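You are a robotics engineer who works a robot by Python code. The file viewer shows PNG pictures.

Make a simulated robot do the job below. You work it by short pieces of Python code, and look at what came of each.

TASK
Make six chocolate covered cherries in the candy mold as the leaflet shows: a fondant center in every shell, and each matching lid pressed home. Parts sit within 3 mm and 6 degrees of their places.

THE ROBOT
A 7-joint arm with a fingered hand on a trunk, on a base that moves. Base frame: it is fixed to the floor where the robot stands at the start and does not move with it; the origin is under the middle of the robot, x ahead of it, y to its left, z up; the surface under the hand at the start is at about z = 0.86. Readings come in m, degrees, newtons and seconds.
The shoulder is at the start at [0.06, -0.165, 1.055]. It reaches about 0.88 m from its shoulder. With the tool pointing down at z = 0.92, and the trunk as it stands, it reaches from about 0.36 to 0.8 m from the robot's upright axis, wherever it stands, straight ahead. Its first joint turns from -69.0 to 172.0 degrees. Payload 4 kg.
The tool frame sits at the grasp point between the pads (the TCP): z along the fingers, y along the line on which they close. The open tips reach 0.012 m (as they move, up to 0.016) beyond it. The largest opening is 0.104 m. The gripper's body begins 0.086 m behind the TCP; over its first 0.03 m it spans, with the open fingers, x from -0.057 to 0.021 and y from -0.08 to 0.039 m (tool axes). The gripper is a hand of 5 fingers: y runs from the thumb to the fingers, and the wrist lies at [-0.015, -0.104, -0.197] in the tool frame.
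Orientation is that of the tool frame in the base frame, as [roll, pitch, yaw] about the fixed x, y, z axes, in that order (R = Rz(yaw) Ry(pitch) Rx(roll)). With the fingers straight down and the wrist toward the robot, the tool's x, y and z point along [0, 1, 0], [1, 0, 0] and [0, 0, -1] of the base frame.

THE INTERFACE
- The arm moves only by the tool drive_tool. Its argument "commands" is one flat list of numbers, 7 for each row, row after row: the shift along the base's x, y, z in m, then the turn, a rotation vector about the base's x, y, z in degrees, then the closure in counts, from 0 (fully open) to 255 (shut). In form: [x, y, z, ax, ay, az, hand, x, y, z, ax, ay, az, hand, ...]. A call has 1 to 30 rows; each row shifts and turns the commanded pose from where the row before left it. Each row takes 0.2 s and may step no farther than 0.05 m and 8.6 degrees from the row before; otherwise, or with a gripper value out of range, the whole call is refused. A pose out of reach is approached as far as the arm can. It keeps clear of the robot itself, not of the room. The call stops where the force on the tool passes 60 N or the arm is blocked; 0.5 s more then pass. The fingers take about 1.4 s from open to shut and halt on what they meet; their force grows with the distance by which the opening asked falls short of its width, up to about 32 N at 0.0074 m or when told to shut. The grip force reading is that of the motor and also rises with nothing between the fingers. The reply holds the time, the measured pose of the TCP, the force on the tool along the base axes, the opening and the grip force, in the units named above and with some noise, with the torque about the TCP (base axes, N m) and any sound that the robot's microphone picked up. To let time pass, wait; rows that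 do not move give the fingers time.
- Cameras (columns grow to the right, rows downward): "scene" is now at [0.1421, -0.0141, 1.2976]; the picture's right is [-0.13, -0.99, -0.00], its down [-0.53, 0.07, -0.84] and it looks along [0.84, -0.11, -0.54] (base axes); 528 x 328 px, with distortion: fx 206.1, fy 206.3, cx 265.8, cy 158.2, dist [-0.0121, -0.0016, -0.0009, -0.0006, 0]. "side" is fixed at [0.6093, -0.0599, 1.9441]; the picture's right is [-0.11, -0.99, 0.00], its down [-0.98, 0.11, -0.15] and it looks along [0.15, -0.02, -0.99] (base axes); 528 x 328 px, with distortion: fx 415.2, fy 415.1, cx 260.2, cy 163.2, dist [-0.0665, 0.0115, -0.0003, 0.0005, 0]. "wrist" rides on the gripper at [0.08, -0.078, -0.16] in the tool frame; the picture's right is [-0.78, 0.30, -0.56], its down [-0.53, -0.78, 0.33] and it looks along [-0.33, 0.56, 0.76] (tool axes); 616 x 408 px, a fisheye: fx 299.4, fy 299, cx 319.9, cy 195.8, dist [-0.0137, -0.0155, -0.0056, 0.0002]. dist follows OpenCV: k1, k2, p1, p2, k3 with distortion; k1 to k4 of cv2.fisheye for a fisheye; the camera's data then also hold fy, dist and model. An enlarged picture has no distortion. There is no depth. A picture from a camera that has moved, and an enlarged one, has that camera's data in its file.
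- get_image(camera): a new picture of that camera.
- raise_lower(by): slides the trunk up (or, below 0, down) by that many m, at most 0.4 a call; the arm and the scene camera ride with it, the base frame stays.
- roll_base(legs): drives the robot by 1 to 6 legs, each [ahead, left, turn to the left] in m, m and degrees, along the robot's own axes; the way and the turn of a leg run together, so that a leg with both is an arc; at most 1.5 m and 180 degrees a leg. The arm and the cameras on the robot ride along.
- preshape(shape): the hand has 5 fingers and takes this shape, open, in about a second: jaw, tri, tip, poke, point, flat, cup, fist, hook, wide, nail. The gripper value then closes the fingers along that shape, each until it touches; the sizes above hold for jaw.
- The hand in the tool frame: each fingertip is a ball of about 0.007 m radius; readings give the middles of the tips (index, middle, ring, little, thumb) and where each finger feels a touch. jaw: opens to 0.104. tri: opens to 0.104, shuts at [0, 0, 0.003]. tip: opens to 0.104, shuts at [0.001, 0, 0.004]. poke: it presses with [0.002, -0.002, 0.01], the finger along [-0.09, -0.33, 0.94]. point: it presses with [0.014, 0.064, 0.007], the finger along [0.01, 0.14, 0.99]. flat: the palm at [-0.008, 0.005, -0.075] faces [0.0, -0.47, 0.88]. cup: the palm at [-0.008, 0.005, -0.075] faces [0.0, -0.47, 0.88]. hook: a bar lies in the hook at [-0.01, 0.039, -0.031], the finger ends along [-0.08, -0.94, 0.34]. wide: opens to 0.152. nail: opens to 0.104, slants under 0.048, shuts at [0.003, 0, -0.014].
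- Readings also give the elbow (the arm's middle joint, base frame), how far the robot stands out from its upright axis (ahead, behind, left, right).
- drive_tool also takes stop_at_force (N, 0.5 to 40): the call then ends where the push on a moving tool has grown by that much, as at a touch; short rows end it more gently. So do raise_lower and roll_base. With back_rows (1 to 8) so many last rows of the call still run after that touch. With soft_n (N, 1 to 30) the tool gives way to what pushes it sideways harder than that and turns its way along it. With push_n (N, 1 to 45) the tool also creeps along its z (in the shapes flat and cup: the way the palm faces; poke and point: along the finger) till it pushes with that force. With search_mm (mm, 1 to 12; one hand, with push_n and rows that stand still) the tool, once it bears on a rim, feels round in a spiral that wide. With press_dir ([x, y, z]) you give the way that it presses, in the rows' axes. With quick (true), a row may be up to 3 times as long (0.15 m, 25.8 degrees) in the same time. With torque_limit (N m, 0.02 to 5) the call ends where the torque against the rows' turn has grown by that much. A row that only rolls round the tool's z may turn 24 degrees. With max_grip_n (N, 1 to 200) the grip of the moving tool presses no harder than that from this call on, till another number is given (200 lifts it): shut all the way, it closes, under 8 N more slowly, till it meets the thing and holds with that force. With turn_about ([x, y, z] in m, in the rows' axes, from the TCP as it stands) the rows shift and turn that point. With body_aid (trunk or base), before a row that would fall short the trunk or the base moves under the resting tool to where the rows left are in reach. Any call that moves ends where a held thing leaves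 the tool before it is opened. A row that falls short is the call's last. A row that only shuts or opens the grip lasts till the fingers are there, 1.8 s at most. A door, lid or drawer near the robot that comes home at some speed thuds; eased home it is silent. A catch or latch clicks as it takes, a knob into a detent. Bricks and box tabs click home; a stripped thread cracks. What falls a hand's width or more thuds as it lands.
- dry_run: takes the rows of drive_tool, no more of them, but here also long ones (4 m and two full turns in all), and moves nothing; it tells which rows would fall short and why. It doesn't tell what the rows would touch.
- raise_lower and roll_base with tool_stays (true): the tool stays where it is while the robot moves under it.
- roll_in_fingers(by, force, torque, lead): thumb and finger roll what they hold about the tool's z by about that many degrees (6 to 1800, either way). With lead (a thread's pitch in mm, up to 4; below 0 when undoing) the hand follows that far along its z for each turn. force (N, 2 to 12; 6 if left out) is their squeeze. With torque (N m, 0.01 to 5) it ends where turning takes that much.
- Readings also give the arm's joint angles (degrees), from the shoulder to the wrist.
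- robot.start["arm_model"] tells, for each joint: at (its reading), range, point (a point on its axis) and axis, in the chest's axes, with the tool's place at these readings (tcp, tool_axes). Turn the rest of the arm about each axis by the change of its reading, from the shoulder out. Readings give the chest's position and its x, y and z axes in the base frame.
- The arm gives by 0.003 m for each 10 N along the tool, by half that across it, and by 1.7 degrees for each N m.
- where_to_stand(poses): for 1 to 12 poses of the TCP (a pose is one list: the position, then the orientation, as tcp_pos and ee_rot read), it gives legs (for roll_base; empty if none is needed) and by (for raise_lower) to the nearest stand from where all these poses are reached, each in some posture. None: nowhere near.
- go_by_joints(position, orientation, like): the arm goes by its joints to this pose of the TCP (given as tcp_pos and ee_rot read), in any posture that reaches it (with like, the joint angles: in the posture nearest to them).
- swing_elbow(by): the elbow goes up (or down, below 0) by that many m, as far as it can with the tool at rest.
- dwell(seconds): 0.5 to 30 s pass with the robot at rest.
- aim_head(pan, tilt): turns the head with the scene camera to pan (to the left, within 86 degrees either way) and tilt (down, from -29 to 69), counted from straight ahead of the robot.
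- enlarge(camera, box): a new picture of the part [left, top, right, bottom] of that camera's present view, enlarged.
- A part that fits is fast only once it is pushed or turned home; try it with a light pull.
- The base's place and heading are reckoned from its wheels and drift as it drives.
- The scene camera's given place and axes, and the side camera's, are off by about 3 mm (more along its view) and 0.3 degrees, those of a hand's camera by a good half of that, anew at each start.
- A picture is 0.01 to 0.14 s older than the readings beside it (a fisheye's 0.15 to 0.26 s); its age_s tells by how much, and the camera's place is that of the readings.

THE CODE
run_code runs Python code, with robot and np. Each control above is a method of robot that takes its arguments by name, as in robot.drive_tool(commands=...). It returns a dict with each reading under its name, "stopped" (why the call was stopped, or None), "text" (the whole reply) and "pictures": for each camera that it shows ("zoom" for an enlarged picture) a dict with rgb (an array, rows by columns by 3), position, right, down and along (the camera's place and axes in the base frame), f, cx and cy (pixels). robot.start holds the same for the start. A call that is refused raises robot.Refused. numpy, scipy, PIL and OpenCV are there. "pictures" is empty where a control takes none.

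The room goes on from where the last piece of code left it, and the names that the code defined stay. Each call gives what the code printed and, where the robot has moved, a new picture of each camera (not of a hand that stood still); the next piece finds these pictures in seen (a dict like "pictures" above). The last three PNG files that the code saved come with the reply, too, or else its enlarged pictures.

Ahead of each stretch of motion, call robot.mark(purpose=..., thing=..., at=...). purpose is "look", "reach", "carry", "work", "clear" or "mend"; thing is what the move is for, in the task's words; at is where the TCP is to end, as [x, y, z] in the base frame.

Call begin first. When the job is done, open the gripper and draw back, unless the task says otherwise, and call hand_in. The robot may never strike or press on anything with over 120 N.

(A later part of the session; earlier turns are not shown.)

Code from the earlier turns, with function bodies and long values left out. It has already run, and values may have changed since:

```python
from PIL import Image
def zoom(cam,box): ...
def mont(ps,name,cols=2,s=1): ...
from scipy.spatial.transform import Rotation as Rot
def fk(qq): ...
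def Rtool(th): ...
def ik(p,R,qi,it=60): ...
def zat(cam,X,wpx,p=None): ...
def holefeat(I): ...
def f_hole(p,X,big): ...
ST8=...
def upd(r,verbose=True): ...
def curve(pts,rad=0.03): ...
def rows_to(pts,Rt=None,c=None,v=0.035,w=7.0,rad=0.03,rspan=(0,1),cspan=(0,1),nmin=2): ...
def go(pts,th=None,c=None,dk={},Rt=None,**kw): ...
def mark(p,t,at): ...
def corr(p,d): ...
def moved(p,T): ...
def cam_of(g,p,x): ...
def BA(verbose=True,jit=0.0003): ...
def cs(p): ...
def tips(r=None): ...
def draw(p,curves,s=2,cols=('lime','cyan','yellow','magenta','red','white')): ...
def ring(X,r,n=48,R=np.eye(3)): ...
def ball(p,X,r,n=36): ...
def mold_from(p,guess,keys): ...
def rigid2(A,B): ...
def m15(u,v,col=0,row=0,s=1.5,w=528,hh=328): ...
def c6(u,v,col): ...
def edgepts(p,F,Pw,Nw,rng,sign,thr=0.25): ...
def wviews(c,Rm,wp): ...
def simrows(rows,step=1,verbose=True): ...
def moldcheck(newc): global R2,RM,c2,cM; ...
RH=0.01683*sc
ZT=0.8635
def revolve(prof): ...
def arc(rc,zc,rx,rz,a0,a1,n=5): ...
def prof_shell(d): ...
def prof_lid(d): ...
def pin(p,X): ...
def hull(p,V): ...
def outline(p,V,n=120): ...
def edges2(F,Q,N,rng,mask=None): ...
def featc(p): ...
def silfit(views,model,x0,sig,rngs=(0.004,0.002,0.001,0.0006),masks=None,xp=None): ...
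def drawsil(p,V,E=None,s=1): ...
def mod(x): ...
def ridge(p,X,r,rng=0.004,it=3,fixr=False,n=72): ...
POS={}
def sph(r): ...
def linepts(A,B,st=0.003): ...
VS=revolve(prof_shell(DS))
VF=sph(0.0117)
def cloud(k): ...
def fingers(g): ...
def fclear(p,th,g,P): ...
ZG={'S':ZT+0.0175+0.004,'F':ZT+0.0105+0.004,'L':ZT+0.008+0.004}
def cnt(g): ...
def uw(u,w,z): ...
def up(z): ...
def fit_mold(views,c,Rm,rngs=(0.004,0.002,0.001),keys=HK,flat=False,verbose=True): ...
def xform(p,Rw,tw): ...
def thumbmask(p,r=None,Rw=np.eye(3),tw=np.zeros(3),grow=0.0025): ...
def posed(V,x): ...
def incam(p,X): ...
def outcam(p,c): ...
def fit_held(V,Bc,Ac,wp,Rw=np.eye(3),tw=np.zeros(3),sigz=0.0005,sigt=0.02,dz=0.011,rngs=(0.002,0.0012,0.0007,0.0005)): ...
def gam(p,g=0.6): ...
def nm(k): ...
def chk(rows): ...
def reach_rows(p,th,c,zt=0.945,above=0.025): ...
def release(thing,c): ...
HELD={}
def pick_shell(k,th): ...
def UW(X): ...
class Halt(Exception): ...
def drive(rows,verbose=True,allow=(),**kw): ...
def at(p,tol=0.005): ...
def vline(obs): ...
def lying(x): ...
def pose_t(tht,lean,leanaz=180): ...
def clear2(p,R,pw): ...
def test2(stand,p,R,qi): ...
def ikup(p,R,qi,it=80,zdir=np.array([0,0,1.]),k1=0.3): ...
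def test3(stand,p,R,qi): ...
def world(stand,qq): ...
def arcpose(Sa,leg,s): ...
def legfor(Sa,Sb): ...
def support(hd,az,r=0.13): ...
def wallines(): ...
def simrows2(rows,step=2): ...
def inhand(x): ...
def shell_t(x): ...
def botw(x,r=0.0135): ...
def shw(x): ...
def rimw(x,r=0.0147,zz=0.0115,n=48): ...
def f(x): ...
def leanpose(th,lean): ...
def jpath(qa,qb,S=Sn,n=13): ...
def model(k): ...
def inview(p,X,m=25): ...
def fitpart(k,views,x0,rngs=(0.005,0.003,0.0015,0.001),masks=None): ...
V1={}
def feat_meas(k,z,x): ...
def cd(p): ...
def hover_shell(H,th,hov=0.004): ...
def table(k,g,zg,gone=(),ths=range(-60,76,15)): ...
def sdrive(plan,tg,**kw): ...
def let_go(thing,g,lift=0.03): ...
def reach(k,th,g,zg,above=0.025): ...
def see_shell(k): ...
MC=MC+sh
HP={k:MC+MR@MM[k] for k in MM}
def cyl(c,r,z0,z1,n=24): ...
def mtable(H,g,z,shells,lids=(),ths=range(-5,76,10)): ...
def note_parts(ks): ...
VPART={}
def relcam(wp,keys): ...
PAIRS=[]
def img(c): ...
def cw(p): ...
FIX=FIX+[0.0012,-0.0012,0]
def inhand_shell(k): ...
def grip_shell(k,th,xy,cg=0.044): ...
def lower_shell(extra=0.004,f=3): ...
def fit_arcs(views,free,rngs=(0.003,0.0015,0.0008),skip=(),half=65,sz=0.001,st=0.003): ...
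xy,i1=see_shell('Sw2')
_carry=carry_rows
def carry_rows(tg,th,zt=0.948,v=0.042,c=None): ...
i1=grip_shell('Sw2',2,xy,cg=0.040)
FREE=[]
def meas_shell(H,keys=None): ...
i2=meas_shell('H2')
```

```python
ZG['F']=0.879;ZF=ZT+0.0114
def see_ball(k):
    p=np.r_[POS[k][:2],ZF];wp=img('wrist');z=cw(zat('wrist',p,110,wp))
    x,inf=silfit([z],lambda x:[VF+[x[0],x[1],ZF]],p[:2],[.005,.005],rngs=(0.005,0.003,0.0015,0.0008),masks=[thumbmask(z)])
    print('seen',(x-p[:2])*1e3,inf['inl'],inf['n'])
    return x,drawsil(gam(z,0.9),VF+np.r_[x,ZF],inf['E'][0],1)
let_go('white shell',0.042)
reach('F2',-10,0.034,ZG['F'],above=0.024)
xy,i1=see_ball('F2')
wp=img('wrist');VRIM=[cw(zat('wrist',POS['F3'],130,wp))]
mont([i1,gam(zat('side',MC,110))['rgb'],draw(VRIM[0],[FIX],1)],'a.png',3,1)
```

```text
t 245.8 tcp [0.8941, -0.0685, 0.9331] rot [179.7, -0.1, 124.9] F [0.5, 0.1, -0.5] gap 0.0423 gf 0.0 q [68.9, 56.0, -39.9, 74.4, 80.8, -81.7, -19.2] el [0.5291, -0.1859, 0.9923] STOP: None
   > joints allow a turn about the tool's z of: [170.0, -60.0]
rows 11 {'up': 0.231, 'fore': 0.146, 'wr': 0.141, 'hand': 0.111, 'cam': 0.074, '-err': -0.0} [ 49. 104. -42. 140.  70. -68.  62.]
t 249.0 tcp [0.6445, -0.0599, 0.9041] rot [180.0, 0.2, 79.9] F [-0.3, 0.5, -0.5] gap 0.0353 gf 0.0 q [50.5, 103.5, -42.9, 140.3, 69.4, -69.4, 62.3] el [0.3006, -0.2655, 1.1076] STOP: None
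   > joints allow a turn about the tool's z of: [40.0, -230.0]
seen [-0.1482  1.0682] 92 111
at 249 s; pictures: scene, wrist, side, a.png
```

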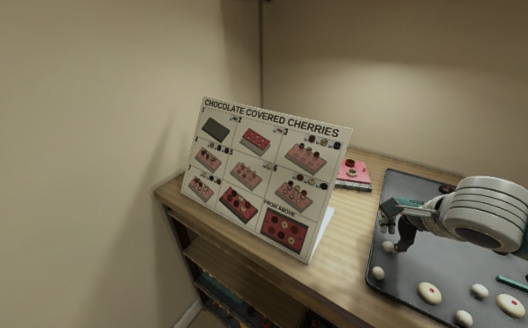

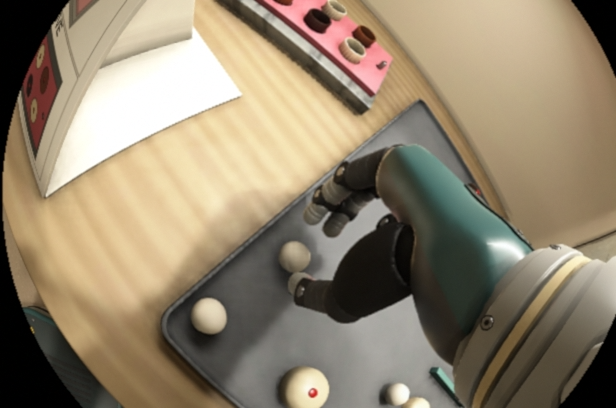

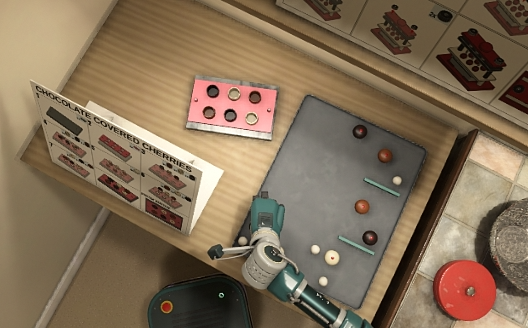

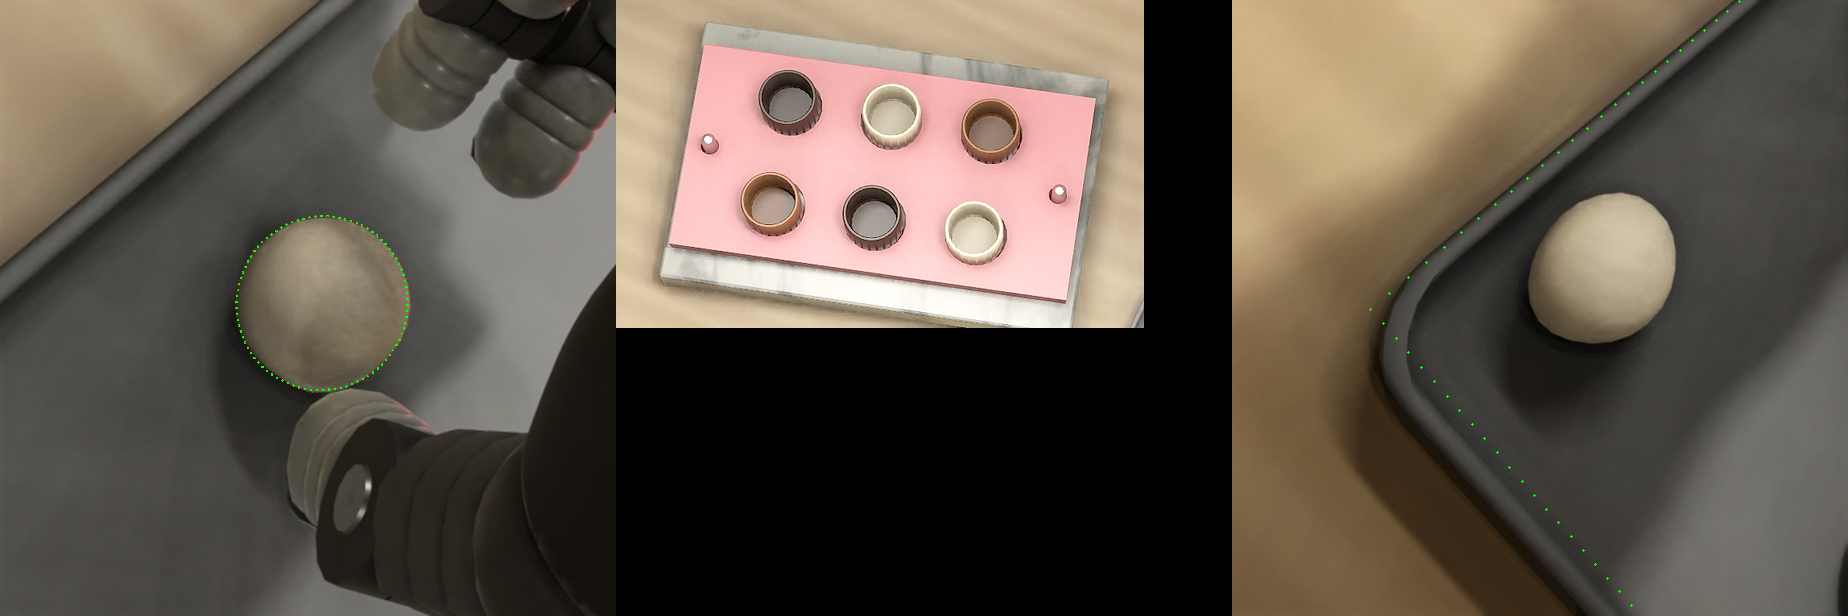

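```python
def inhand_ball(k):
    wp=img('wrist');g=ST8['tcp'];z=cw(zat('wrist',g,110,wp));B=np.r_[(ST8['tcp']+ST8['R']@np.array([0.001,0.0,0]))[:2],ZF]
    x,inf=silfit([z],lambda x:[VF+[x[0],x[1],ZF]],B[:2],[.003,.003],rngs=(0.003,0.0015,0.0008),masks=[thumbmask(z)]);B[:2]=x
    HELD.update(k=k,Bc=incam(z,B),inh=(B-ST8['tcp'])@ST8['R']);print('in hand',HELD['inh']*1e3,inf['inl'],inf['n'])
    return drawsil(gam(z,0.9),VF+B,inf['E'][0],1)
def grip_ball(k,th,xy,cg=0.034,zg=None,f=5):
    g=np.r_[xy[:2],zg or ZG['F']]-Rtool(th)@np.array([0.0005,0.0,0])
    go([g],th=th,c=cnt(cg),v=0.012,cspan=(0,0.5));at(g,0.005)
    r=drive([[0,0,0,0,0,0,255]]*3,max_grip_n=f)
    assert 0.012<r['finger_gap']<0.028,'grip'
    return inhand_ball(k)
ZR=0.904
def shell_xy(H,wp,Rw,tw):
    z=xform(cw(zat('wrist',np.r_[HP[H][:2],0.9],110,wp)),Rw,tw);o=ridge(z,np.r_[HP[H][:2],ZR],0.0147,0.002,fixr=True);return o
def meas_ball(H):
    wp=img('wrist');Rw,tw=relcam(wp,[]);pc=cw(wp);zs=xform(cw(zat('wrist',outcam(pc,HELD['Bc'])-[0,0,0.006],130,wp)),Rw,tw);B=outcam(zs,HELD['Bc'])
    x,inf=silfit([zs],lambda x:[VF+x],B,[.003,.003,.0007],rngs=(0.002,0.0012,0.0007),masks=[thumbmask(zs,None,Rw,tw)])
    HELD['err']=HP[H][:2]-x[:2];HELD['x']=x;HELD['tz']=(Rw@ST8['tcp']+tw)[2];print('moved',(x-B)*1e3,inf['inl'],inf['n'],'err mm',HELD['err']*1e3,'centre over rim',(x[2]-ZR)*1e3,'tcp z',HELD['tz'])
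    q=dict(gam(zs,0.8));q['rgb']=drawsil(q,VF+x,inf['E'][0],1)
    return draw(q,[ring(np.r_[HP[H][:2],ZR],0.0147)],1,cols=('cyan',))
def hover_ball(H,th):
    tg=np.r_[HP[H][:2],ZR+0.0117+0.001]-Rtool(th)@HELD['inh'];rows=carry_rows(tg,th,zt=0.95);chk(rows)
    mark('carry','fondant center',np.r_[tg[:2],0.9155]);drive(rows);at(tg)
    return meas_ball(H)
i1=grip_ball('F2',-10,xy);POS.pop('F2')
i2=hover_ball('H1',10)
mont([i1,i2],'a.png',2,1.3)
```

```text
t 250.1 tcp [0.6447, -0.06, 0.8769] rot [-179.9, 0.0, 79.9] F [0.1, -0.6, -0.1] gap 0.0353 gf 0.2 q [48.2, 103.4, -47.0, 140.6, 63.8, -65.8, 64.9] el [0.3018, -0.2703, 1.1083] STOP: None
   > joints allow a turn about the tool's z of: [40.0, -230.0]
t 251.8 tcp [0.6447, -0.06, 0.8771] rot [-179.9, 0.0, 79.9] F [-0.7, 0.6, 0.1] gap 0.0168 gf 4.0 q [48.2, 103.4, -47.0, 140.6, 63.8, -65.8, 64.9] el [0.3018, -0.2703, 1.1083] STOP: None
   > mean force: [-0.19, -0.1, 0.07]
   > touch: [[0.006, 0.0091, 0.0027], [-0.0057, 0.0084, 0.0025], -, -, [0.0022, -0.0128, 0.0018]]
   > joints allow a turn about the tool's z of: [40.0, -230.0]
in hand [ 0.1934 -0.0612  2.5322] 83 102
rows 16 {'up': 0.195, 'fore': 0.125, 'wr': 0.135, 'hand': 0.113, 'cam': 0.082, '-err': -0.0} [ 71.  48. -40.  66.  61. -79.   1.]
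t 255.7 tcp [0.9511, -0.082, 0.9185] rot [-179.9, -0.2, 100.0] F [0.3, -0.4, 0.9] gap 0.0168 gf 5.4 q [71.8, 49.1, -41.8, 66.9, 62.1, -78.4, 2.2] el [0.5598, -0.1585, 0.9914] STOP: None
   > touch: [[0.0059, 0.0083, 0.0027], [-0.0057, 0.0087, 0.0024], -, -, [0.001, -0.011, 0.0017]]
   > joints allow a turn about the tool's z of: [110.0, -50.0]
arcs [-0.18 -0.   -0.81] [-0.   -0.07 -0.04] 141 162 {'H1': (24, -0.02), 'H2': (26, 0.37), 'H3': (25, 0.02), 'H4': (26, 0.13), 'H5': (29, -0.04), 'H6': (32, 0.16)}
cam shift at tcp [0.2576 0.0103 0.7915]
moved [0.2369 0.1323 0.2218] 78 96 err mm [-0.1311 -0.8582] centre over rim 12.764213631837439 tcp z 0.9196343664918476
at 256 s; pictures: scene, wrist, side, a.png
```

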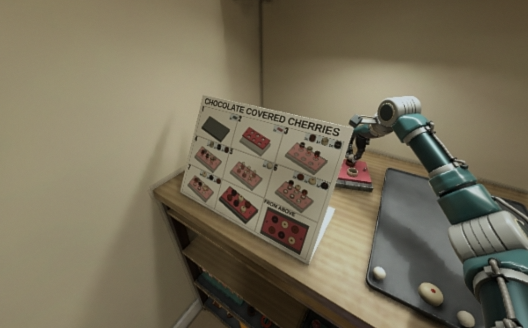

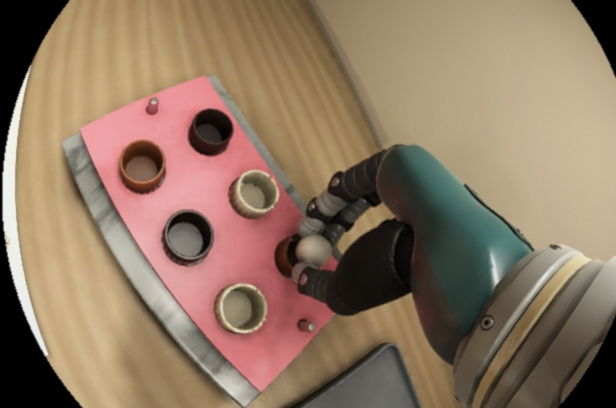

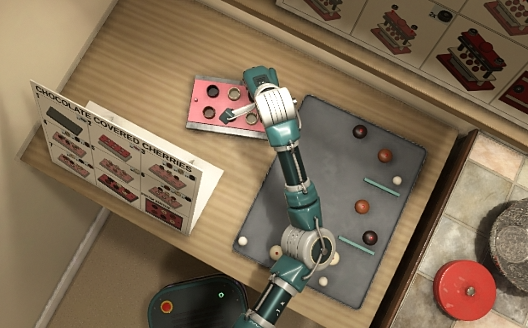

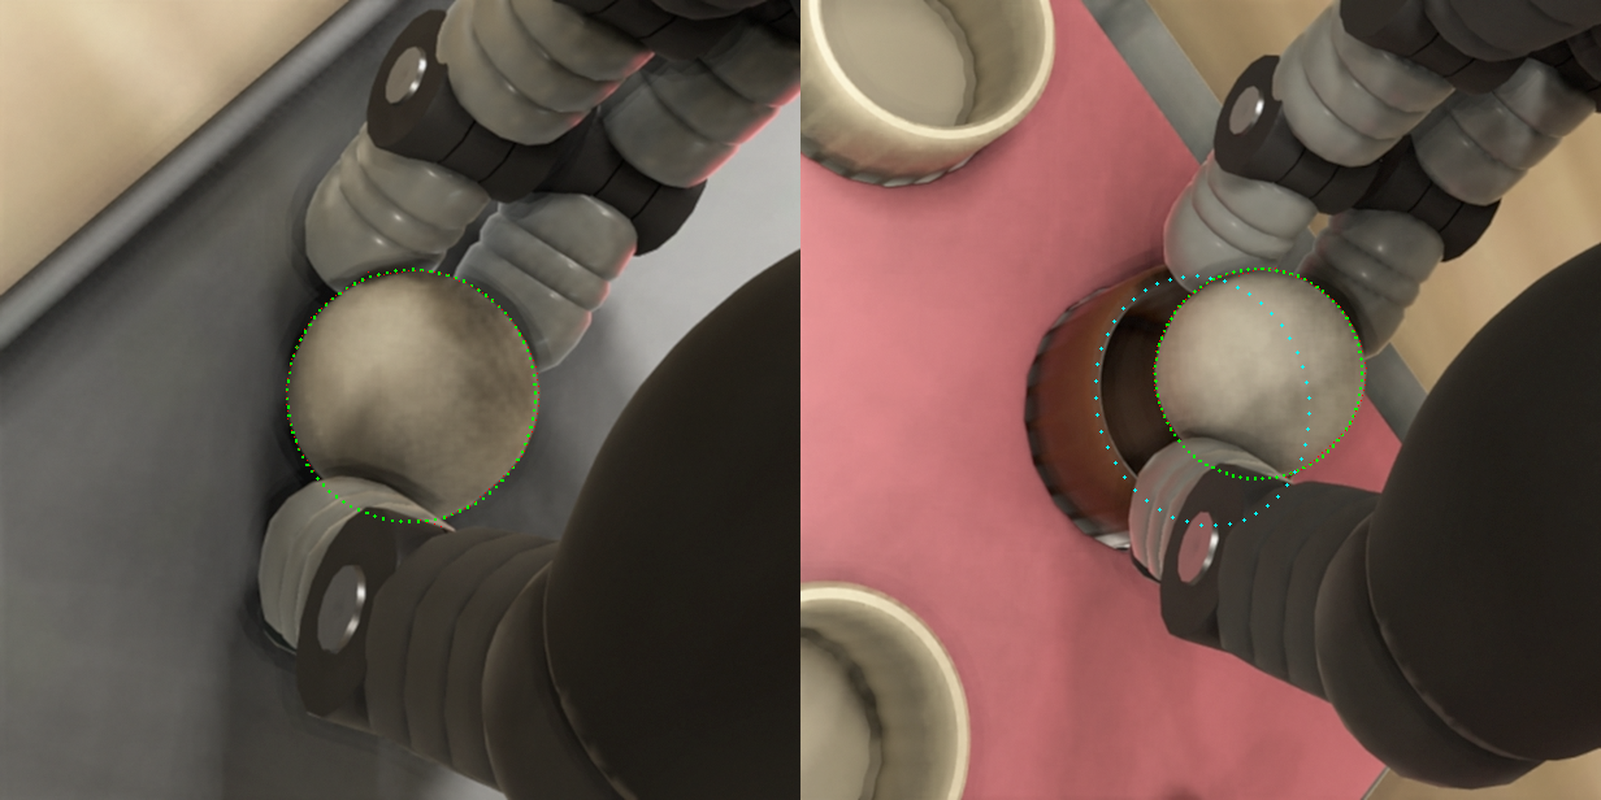

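```python
def drop_ball(lift=0.028):
    e=HELD['err']*0.8;dz=0.9163-HELD['tz'];assert np.linalg.norm(e)<0.005
    drive([[e[0]*0.6,e[1]*0.6,dz*0.6,0,0,0,255],[e[0]*0.4,e[1]*0.4,dz*0.4,0,0,0,255]])
    let_go('fondant center',0.034,lift)
drop_ball()
wp=img('wrist');mont([gam(zat('wrist',HP['H1'],130,wp),0.8)['rgb']],'a.png',1,1.3)
```

```text
t 256.4 tcp [0.9509, -0.0833, 0.916] rot [-179.8, -0.2, 100.0] F [0.1, -0.2, -0.2] gap 0.0168 gf 4.5 q [71.4, 49.3, -41.7, 67.1, 62.1, -78.1, 2.2] el [0.5602, -0.1554, 0.9893] STOP: None
   > touch: [[0.0062, 0.0095, 0.0027], [-0.0061, 0.0089, 0.0013], -, -, [0.0017, -0.0113, 0.0027]]
   > joints allow a turn about the tool's z of: [110.0, -50.0]
t 258.7 tcp [0.9503, -0.0833, 0.944] rot [-179.8, -0.2, 100.0] F [-0.2, 0.1, -0.2] gap 0.0325 gf 0.0 q [74.9, 48.4, -41.5, 65.6, 61.9, -81.1, 1.5] el [0.5621, -0.1519, 1.0003] STOP: None
   > joints allow a turn about the tool's z of: [110.0, -50.0]
at 259 s; pictures: scene, wrist, side, a.png
```

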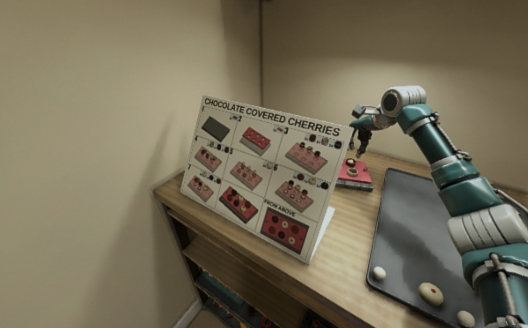

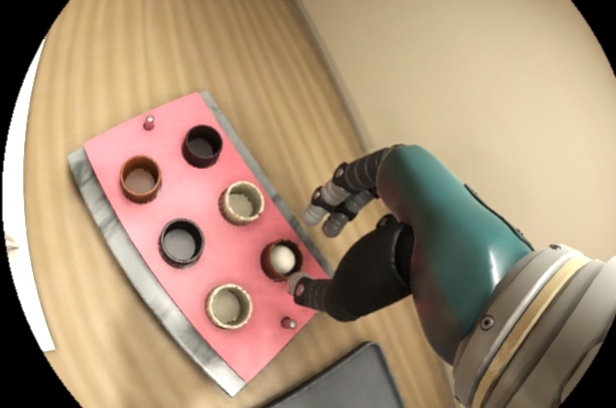

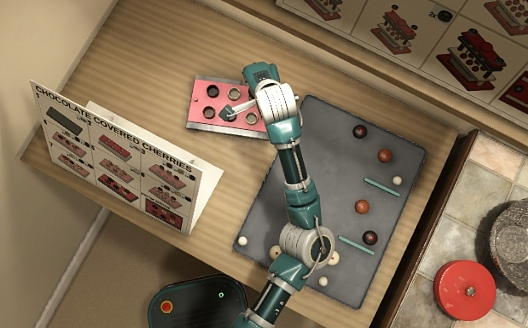

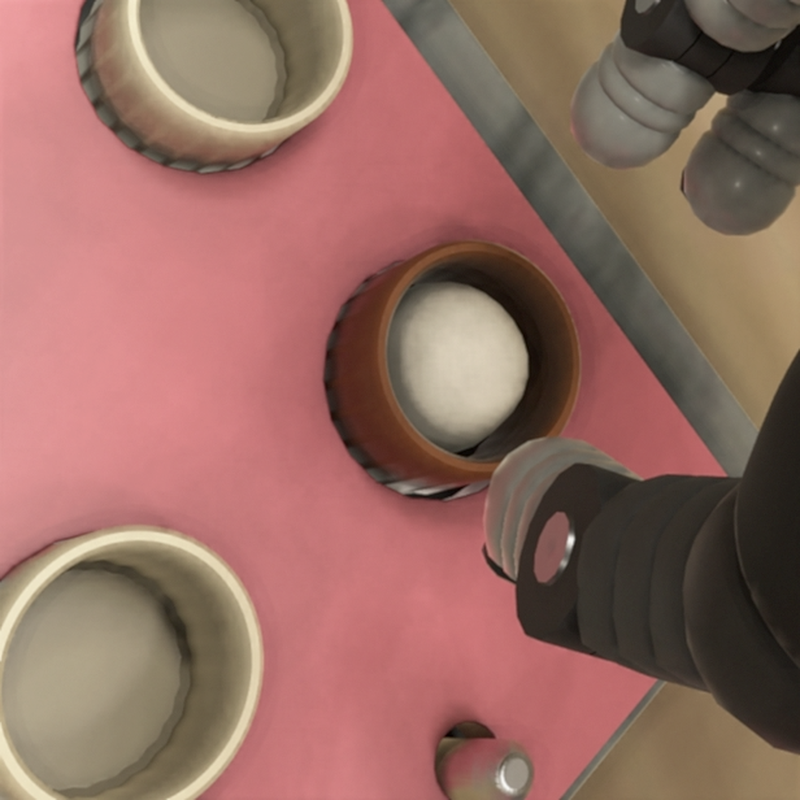

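```python
reach('F1',34,0.033,ZG['F'],above=0.024)
xy,i1=see_ball('F1')
mont([i1,gam(zat('side',MC,110))['rgb'],zoom('scene',[235,185,325,275])['rgb']],'a.png',3,1)
```

```text
rows 13 {'up': 0.202, 'fore': 0.131, 'wr': 0.139, 'hand': 0.149, 'cam': 0.099, '-err': -0.0} [ 60.  81. -27.  36.  96. -96. -73.]
t 262.5 tcp [0.692, -0.4249, 0.9037] rot [180.0, -0.1, 123.8] F [0.1, 0.3, -0.5] gap 0.0325 gf 0.1 q [56.5, 81.4, -26.2, 37.8, 98.3, -94.2, -72.1] el [0.3994, -0.2581, 1.0339] STOP: None
   > joints allow a turn about the tool's z of: [190.0, -10.0]
seen [-0.923   0.8828] 96 114
at 262 s; pictures: scene, wrist, side, a.png
```

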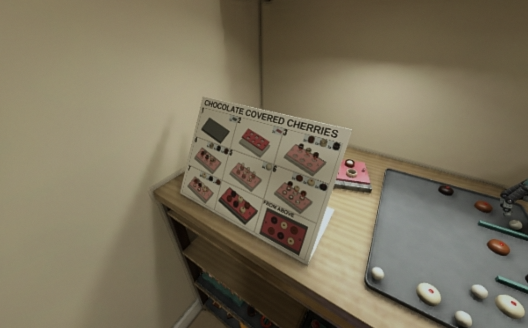

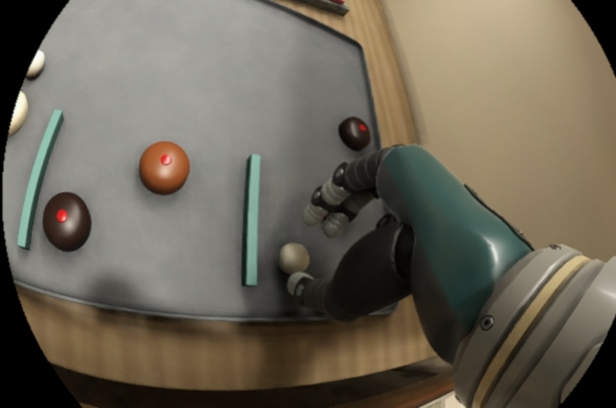

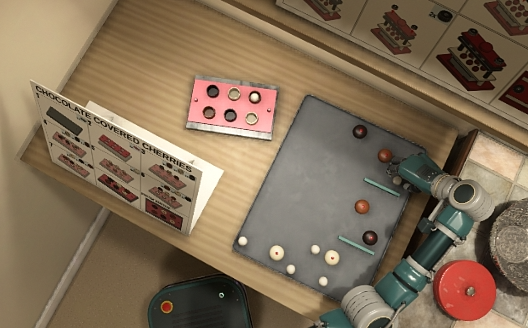

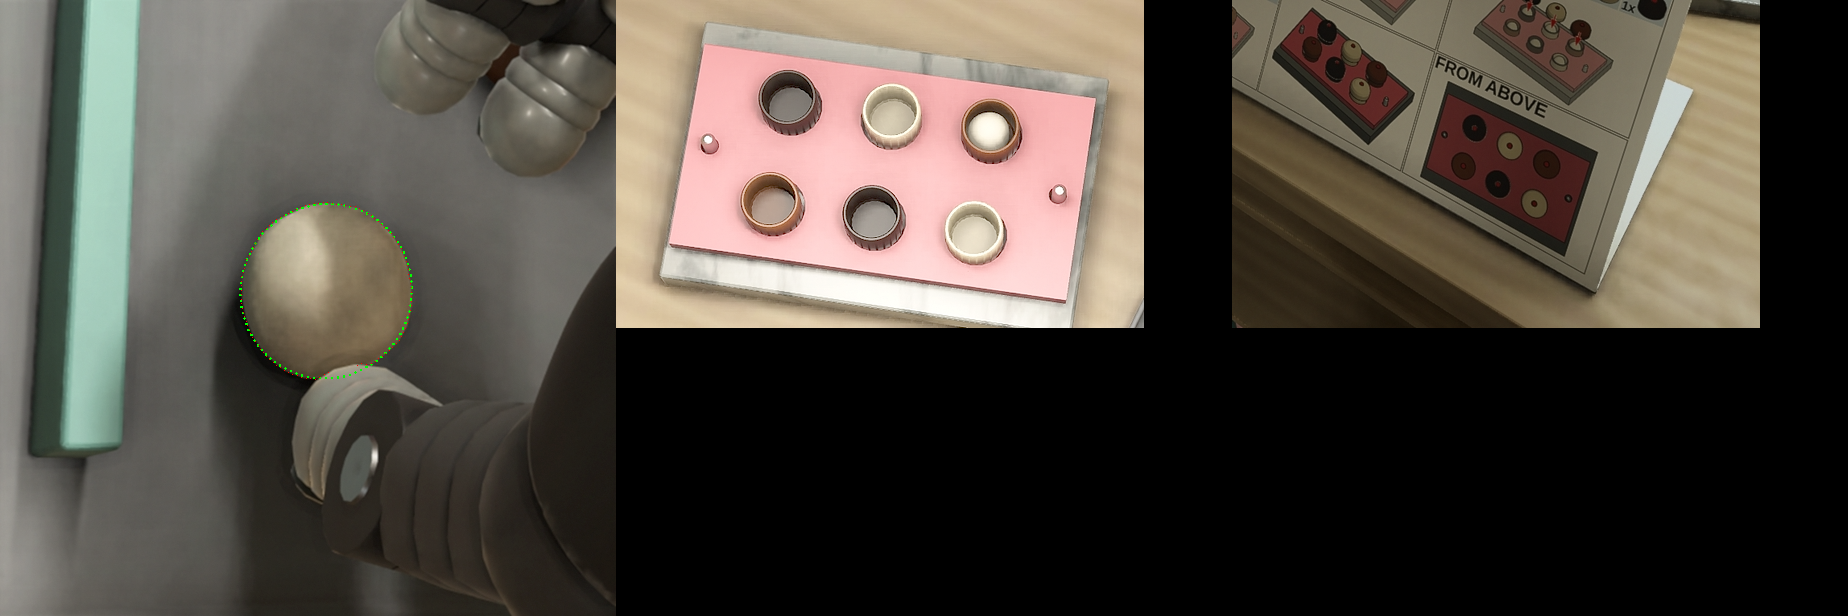

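```python
ZG['F']=0.880
i1=grip_ball('F1',34,xy,cg=0.033);POS.pop('F1')
i2=hover_ball('H3',32)
mont([i1,i2],'a.png',2,1.1)
```

```text
t 263.4 tcp [0.6925, -0.4257, 0.8802] rot [179.9, 0.0, 124.1] F [0.7, 0.2, -0.4] gap 0.0325 gf 0.0 q [48.7, 82.4, -25.6, 38.5, 104.3, -90.5, -73.8] el [0.3956, -0.2595, 1.0305] STOP: None
   > joints allow a turn about the tool's z of: [190.0, -10.0]
t 264.9 tcp [0.6925, -0.4256, 0.8804] rot [179.9, 0.0, 124.1] F [0.4, -0.4, 0.9] gap 0.0148 gf 3.8 q [48.8, 82.4, -25.6, 38.5, 104.2, -90.6, -73.8] el [0.3956, -0.2595, 1.0305] STOP: None
   > mean force: [0.11, -0.16, 0.17]
   > touch: [[0.0075, 0.009, 0.0041], [-0.006, 0.0089, 0.0036], -, -, [0.0004, -0.0113, 0.0042]]
   > joints allow a turn about the tool's z of: [190.0, -10.0]
in hand [ 0.4458 -0.0282  5.4181] 73 93
rows 19 {'up': 0.158, 'fore': 0.106, 'wr': 0.141, 'hand': 0.151, 'cam': 0.089, '-err': -0.0} [ 75.  41. -40.  57.  70. -80. -22.]
t 269.7 tcp [0.9664, -0.0281, 0.9214] rot [-180.0, 0.1, 122.1] F [0.9, 0.3, -0.5] gap 0.0151 gf 4.8 q [74.7, 41.6, -40.8, 57.3, 70.5, -79.7, -21.6] el [0.5835, -0.12, 0.9975] STOP: None
   > touch: [[0.0073, 0.0088, 0.0044], [-0.0057, 0.0103, 0.0039], -, -, [-0.0005, -0.0114, 0.0039]]
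   > joints allow a turn about the tool's z of: [130.0, -30.0]
arcs [-0.59 -1.66 -0.14] [-0.03 -0.04  0.08] 92 114 {'H1': (19, -0.03), 'H2': (19, 0.11), 'H3': (19, -0.02), 'H4': (19, 0.11), 'H5': (19, 0.0), 'H6': (19, 0.16)}
cam shift at tcp [0.6032 1.6057 0.1097]
moved [-0.2502 -0.0327 -0.0945] 72 91 err mm [-0.2173 -2.1039] centre over rim 12.194375504323895 tcp z 0.9216296781097985
at 270 s; pictures: scene, wrist, side, a.png
```

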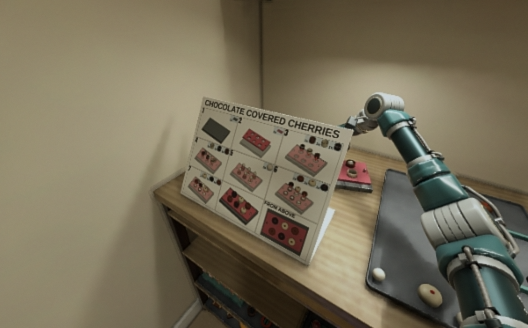

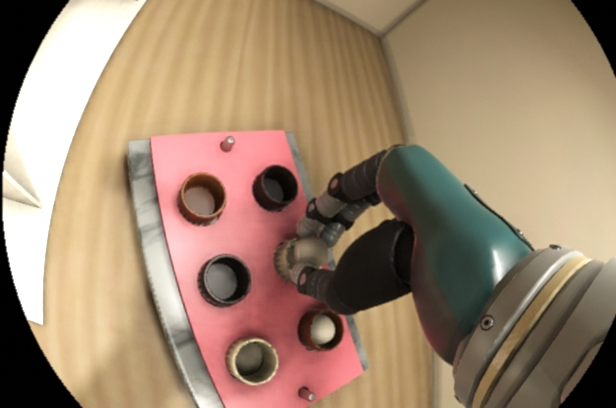

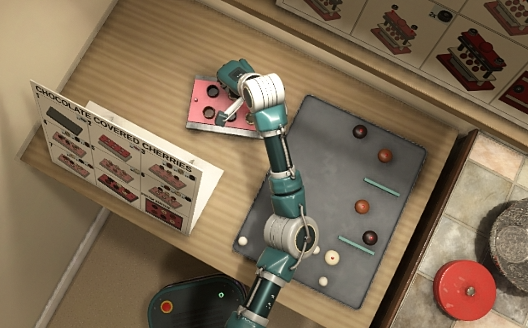

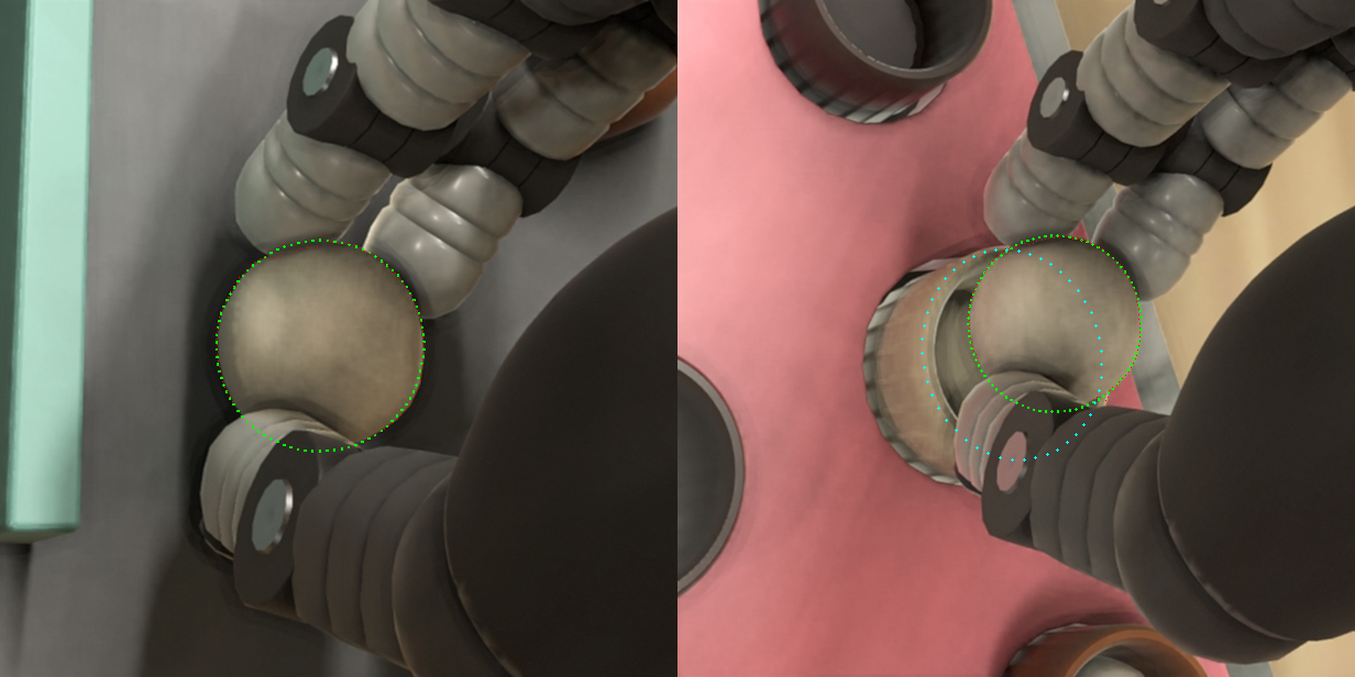

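```python
drop_ball()
wp=img('wrist');i0=gam(zat('wrist',HP['H3'],130,wp),0.8)['rgb']
reach('F5',-5,0.034,ZG['F'],above=0.024)
xy,i1=see_ball('F5')
mont([i0,i1,gam(zat('side',MC,110))['rgb']],'a.png',3,1)
```

```text
t 270.4 tcp [0.9662, -0.029, 0.9175] rot [179.9, 0.1, 122.1] F [-0.6, 0.1, -0.1] gap 0.0151 gf 5.0 q [74.1, 41.8, -40.6, 57.5, 70.6, -79.3, -21.8] el [0.5844, -0.123, 0.9992] STOP: None
   > touch: [[0.0068, 0.0084, 0.0043], [-0.0061, 0.0099, 0.0039], -, -, [-0.0003, -0.0115, 0.0036]]
   > joints allow a turn about the tool's z of: [130.0, -30.0]
t 272.7 tcp [0.9667, -0.03, 0.943] rot [179.8, 0.1, 122.1] F [-0.9, -0.4, 0.1] gap 0.0326 gf 0.1 q [77.4, 41.1, -40.5, 56.2, 70.2, -82.0, -21.6] el [0.5903, -0.1179, 1.0105] STOP: None
   > joints allow a turn about the tool's z of: [130.0, -30.0]
rows 14 {'up': 0.166, 'fore': 0.111, 'wr': 0.142, 'hand': 0.152, 'cam': 0.085, '-err': -0.0} [ 57. 141. -68. 135. 101. -36.  11.]
t 276.5 tcp [0.5437, -0.1906, 0.9036] rot [179.9, -0.2, 85.1] F [0.2, 0.6, 0.1] gap 0.0327 gf 0.0 q [60.6, 138.6, -68.8, 134.2, 98.5, -39.2, 12.5] el [0.1252, -0.1906, 1.1782] STOP: None
   > joints allow a turn about the tool's z of: [170.0, -140.0]
seen [ 0.7501 -0.7739] 103 110
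at 276 s; pictures: scene, wrist, side, a.png
```

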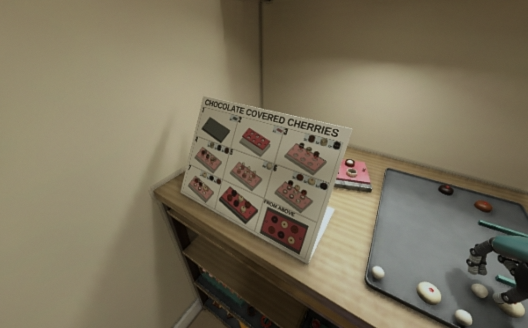

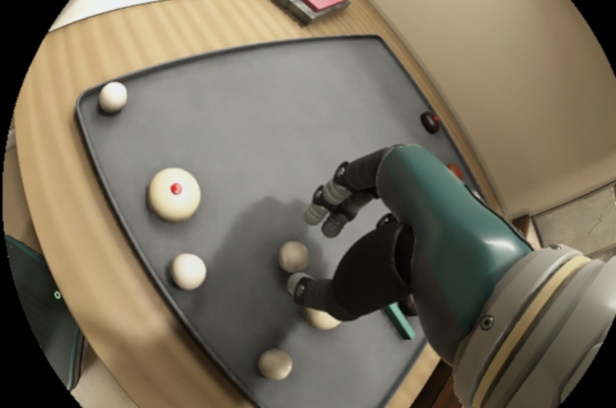

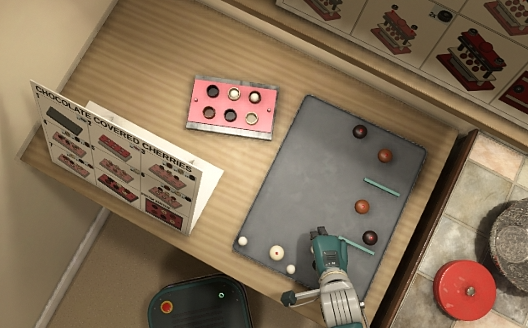

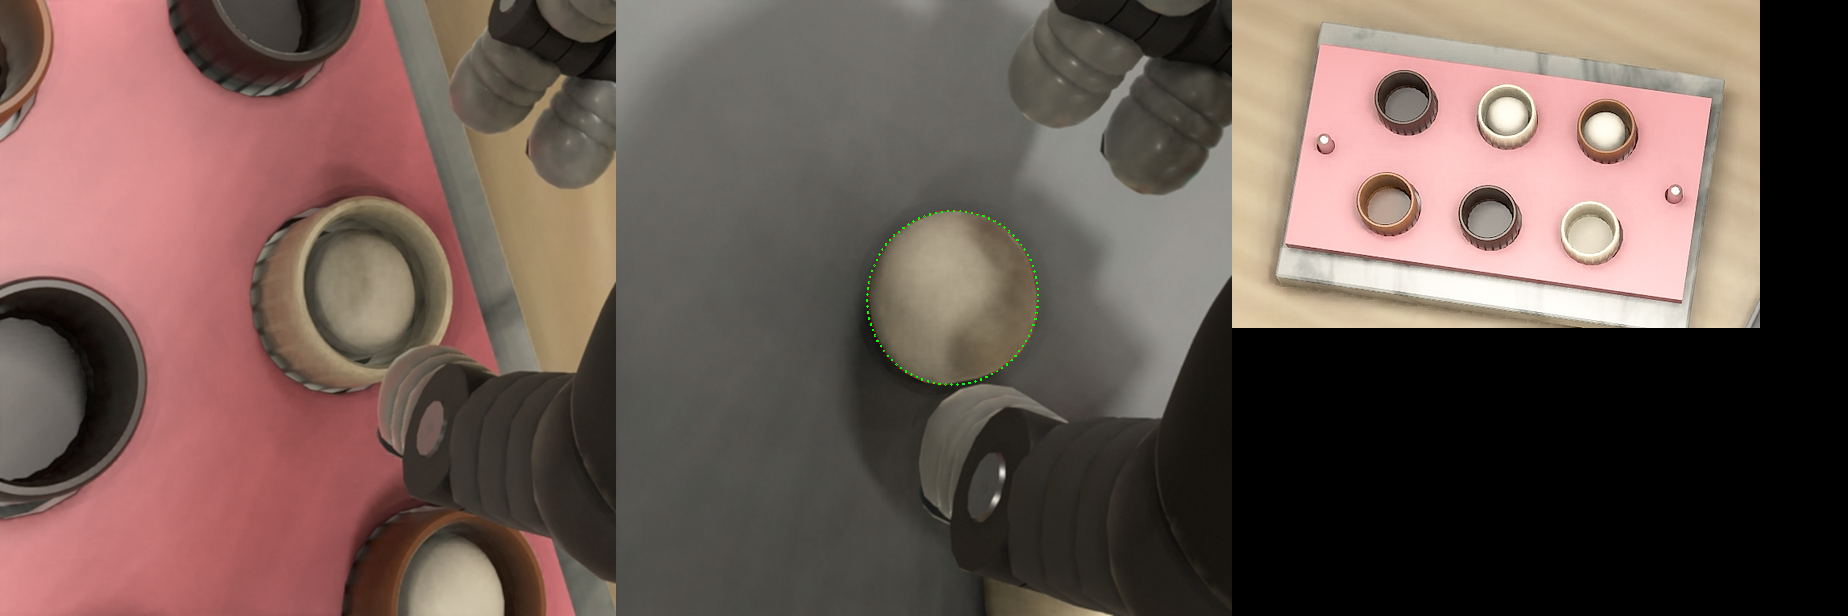

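```python
note_parts(['F4','Lw2','F3'])
wp=img('wrist');VRIM+=[cw(zat('wrist',POS['F3'],110,wp)),cw(zat('wrist',POS['F4'],130,wp))]
i1=grip_ball('F5',-5,xy);POS.pop('F5')
i2=hover_ball('H2',20)
mont([i1,i2],'a.png',2,1.1)
```

```text
F4 [-0.3  0.1] 86 [-0.3  0.1] 0.72
Lw2 [-1.1 -0.7] 101 [-1.  -0.7] 1.0
F3 [-0.4 -1.8] 101 [-0.4 -1.8] 0.83
t 277.2 tcp [0.5435, -0.1892, 0.8803] rot [179.9, -0.2, 85.1] F [0.3, -0.1, 0.4] gap 0.0327 gf 0.1 q [59.5, 137.3, -73.0, 134.8, 92.9, -35.2, 15.4] el [0.1339, -0.1931, 1.1791] STOP: None
   > joints allow a turn about the tool's z of: [130.0, -150.0]
t 278.6 tcp [0.5433, -0.1893, 0.8807] rot [179.9, -0.1, 85.1] F [0.5, -0.2, 0.4] gap 0.0176 gf 3.3 q [59.5, 137.4, -73.0, 134.9, 92.9, -35.2, 15.4] el [0.1303, -0.1929, 1.1777] STOP: None
   > mean force: [0.1, -0.05, 0.03]
   > touch: [[0.0064, 0.0113, 0.0038], [-0.0052, 0.0116, 0.004], -, -, [-0.0004, -0.0102, 0.0036]]
   > joints allow a turn about the tool's z of: [130.0, -150.0]
in hand [0.7787 1.1159 5.7018] 82 94
rows 17 {'up': 0.222, 'fore': 0.121, 'wr': 0.113, 'hand': 0.123, 'cam': 0.05, '-err': -0.0} [ 61.  53. -30.  80.  65. -84.  -3.]
t 283.1 tcp [0.8935, -0.0671, 0.9217] rot [-179.8, 0.1, 109.8] F [-1.1, 0.9, -0.2] gap 0.0173 gf 5.0 q [62.3, 55.2, -33.6, 81.8, 67.9, -81.9, -1.4] el [0.5213, -0.1836, 0.9749] STOP: None
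   > touch: [[0.0058, 0.011, 0.0052], [-0.0059, 0.0114, 0.0052], -, -, [-0.0001, -0.0098, 0.004]]
   > joints allow a turn about the tool's z of: [150.0, -70.0]
arcs [-1.54  0.53 -0.4 ] [ 0.05 -0.08 -0.02] 160 176 {'H1': (14, 0.04), 'H2': (19, 0.1), 'H3': (42, 0.03), 'H4': (27, 0.02), 'H5': (40, -0.02), 'H6': (34, 0.06)}
cam shift at tcp [ 1.5962 -0.5178  0.4931]
moved [ 0.1528 -0.4247 -0.1521] 83 98 err mm [-0.8857 -1.2803] centre over rim 12.838498934421905 tcp z 0.9227273896351793
at 283 s; pictures: scene, wrist, side, a.png
```

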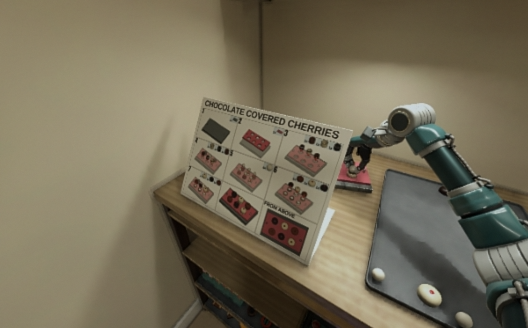

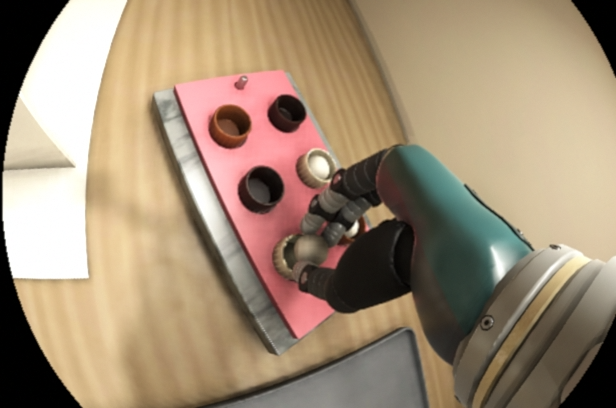

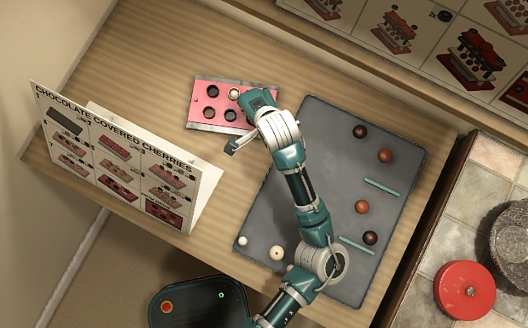

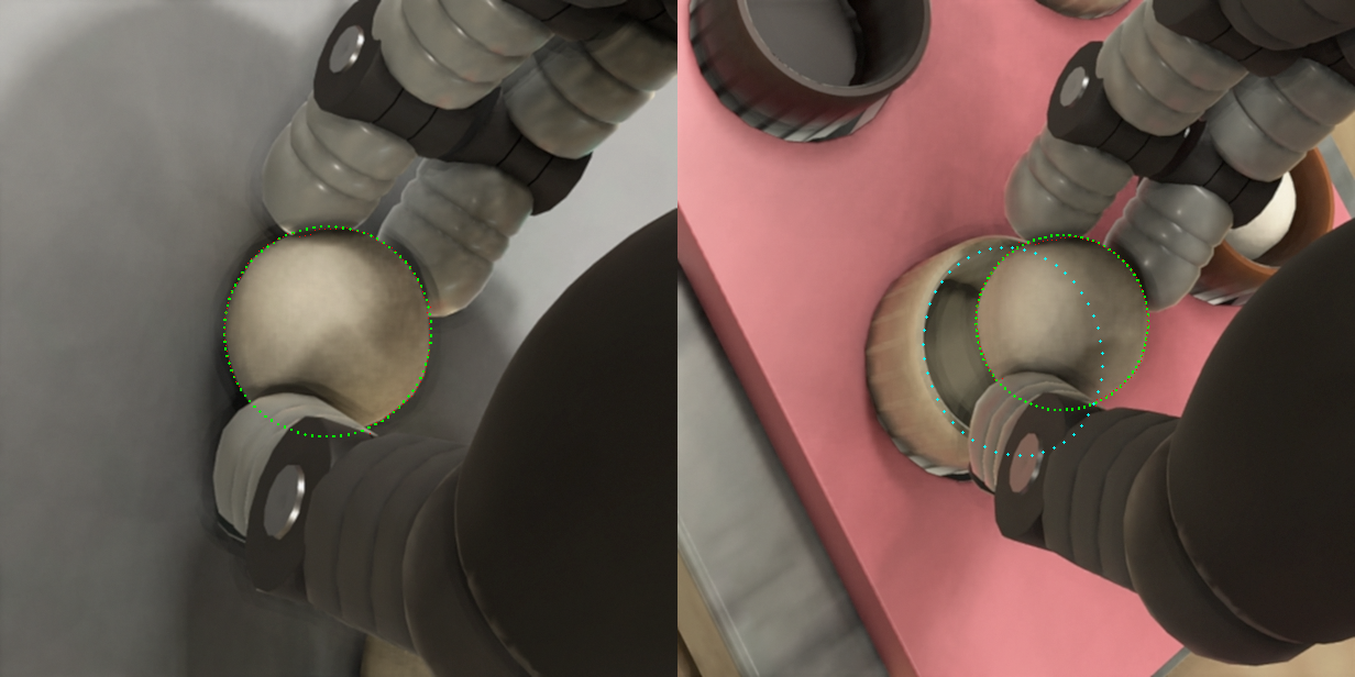

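```python
def elbow_min(rows):
    r=ST8['r'];C=np.array(r['chest position']);Rc=np.array(r['chest axes']).T;qq=np.array(r['joint angles']);p=ST8['tcp'].copy();R=ST8['R'].copy();m=[]
    t_,R_,_,_=fk(qq);off=p-(Rc@t_+C)
    for row in rows:
        p=p+row[:3];R=Rot.from_rotvec(row[3:6],degrees=True).as_matrix()@R;qq,e,pts=ik(Rc.T@(p-C-off),Rc.T@R,qq,it=10);m.append((pts@Rc.T+C)[3][2])
    return min(m)
def chk(rows):
    w_,qq=simrows(rows,verbose=False);em=elbow_min(rows);print('rows',len(rows),w_,qq,'elbow min',round(em,3))
    assert min(v for k_,v in w_.items() if k_!='-err')>0.02 and w_['-err']>-0.002 and em>0.958,'path'
drop_ball()
wp=img('wrist');i0=gam(zat('wrist',HP['H2'],130,wp),0.8)['rgb']
reach('F6',45,0.034,ZG['F'],above=0.024)
xy,i1=see_ball('F6')
mont([i0,i1,gam(zat('side',MC,110))['rgb']],'a.png',3,1)
```

```text
t 283.9 tcp [0.8938, -0.0687, 0.9165] rot [-179.8, 0.0, 109.8] F [0.2, -0.8, -0.5] gap 0.0175 gf 5.2 q [61.4, 55.4, -33.5, 81.9, 67.9, -81.2, -1.5] el [0.524, -0.1865, 0.9723] STOP: None
   > touch: [[0.0061, 0.0108, 0.0043], [-0.0051, 0.0099, 0.0045], -, -, [-0.0004, -0.0103, 0.0041]]
   > joints allow a turn about the tool's z of: [150.0, -80.0]
t 286.2 tcp [0.8933, -0.068, 0.9446] rot [-179.8, 0.1, 109.8] F [0.3, 0.0, 0.5] gap 0.0335 gf 0.1 q [65.3, 54.5, -33.4, 80.8, 67.9, -84.7, -1.5] el [0.5286, -0.1824, 0.9834] STOP: None
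   > joints allow a turn about the tool's z of: [150.0, -70.0]
rows 14 {'up': 0.231, 'fore': 0.126, 'wr': 0.118, 'hand': 0.127, 'cam': 0.053, '-err': -0.0} [ 67. 142. -77. 120. 140. -64. -72.] elbow min 0.983
t 290.1 tcp [0.464, -0.1994, 0.9044] rot [-179.9, 0.4, 135.0] F [0.9, -0.1, 0.0] gap 0.0335 gf 0.0 q [76.6, 139.8, -78.0, 120.6, 133.0, -69.1, -64.8] el [0.0941, -0.1873, 1.1117] STOP: None
   > joints allow a turn about the tool's z of: [70.0, -140.0]
seen [-1.5859  2.0587] 106 120
at 290 s; pictures: scene, wrist, side, a.png
```

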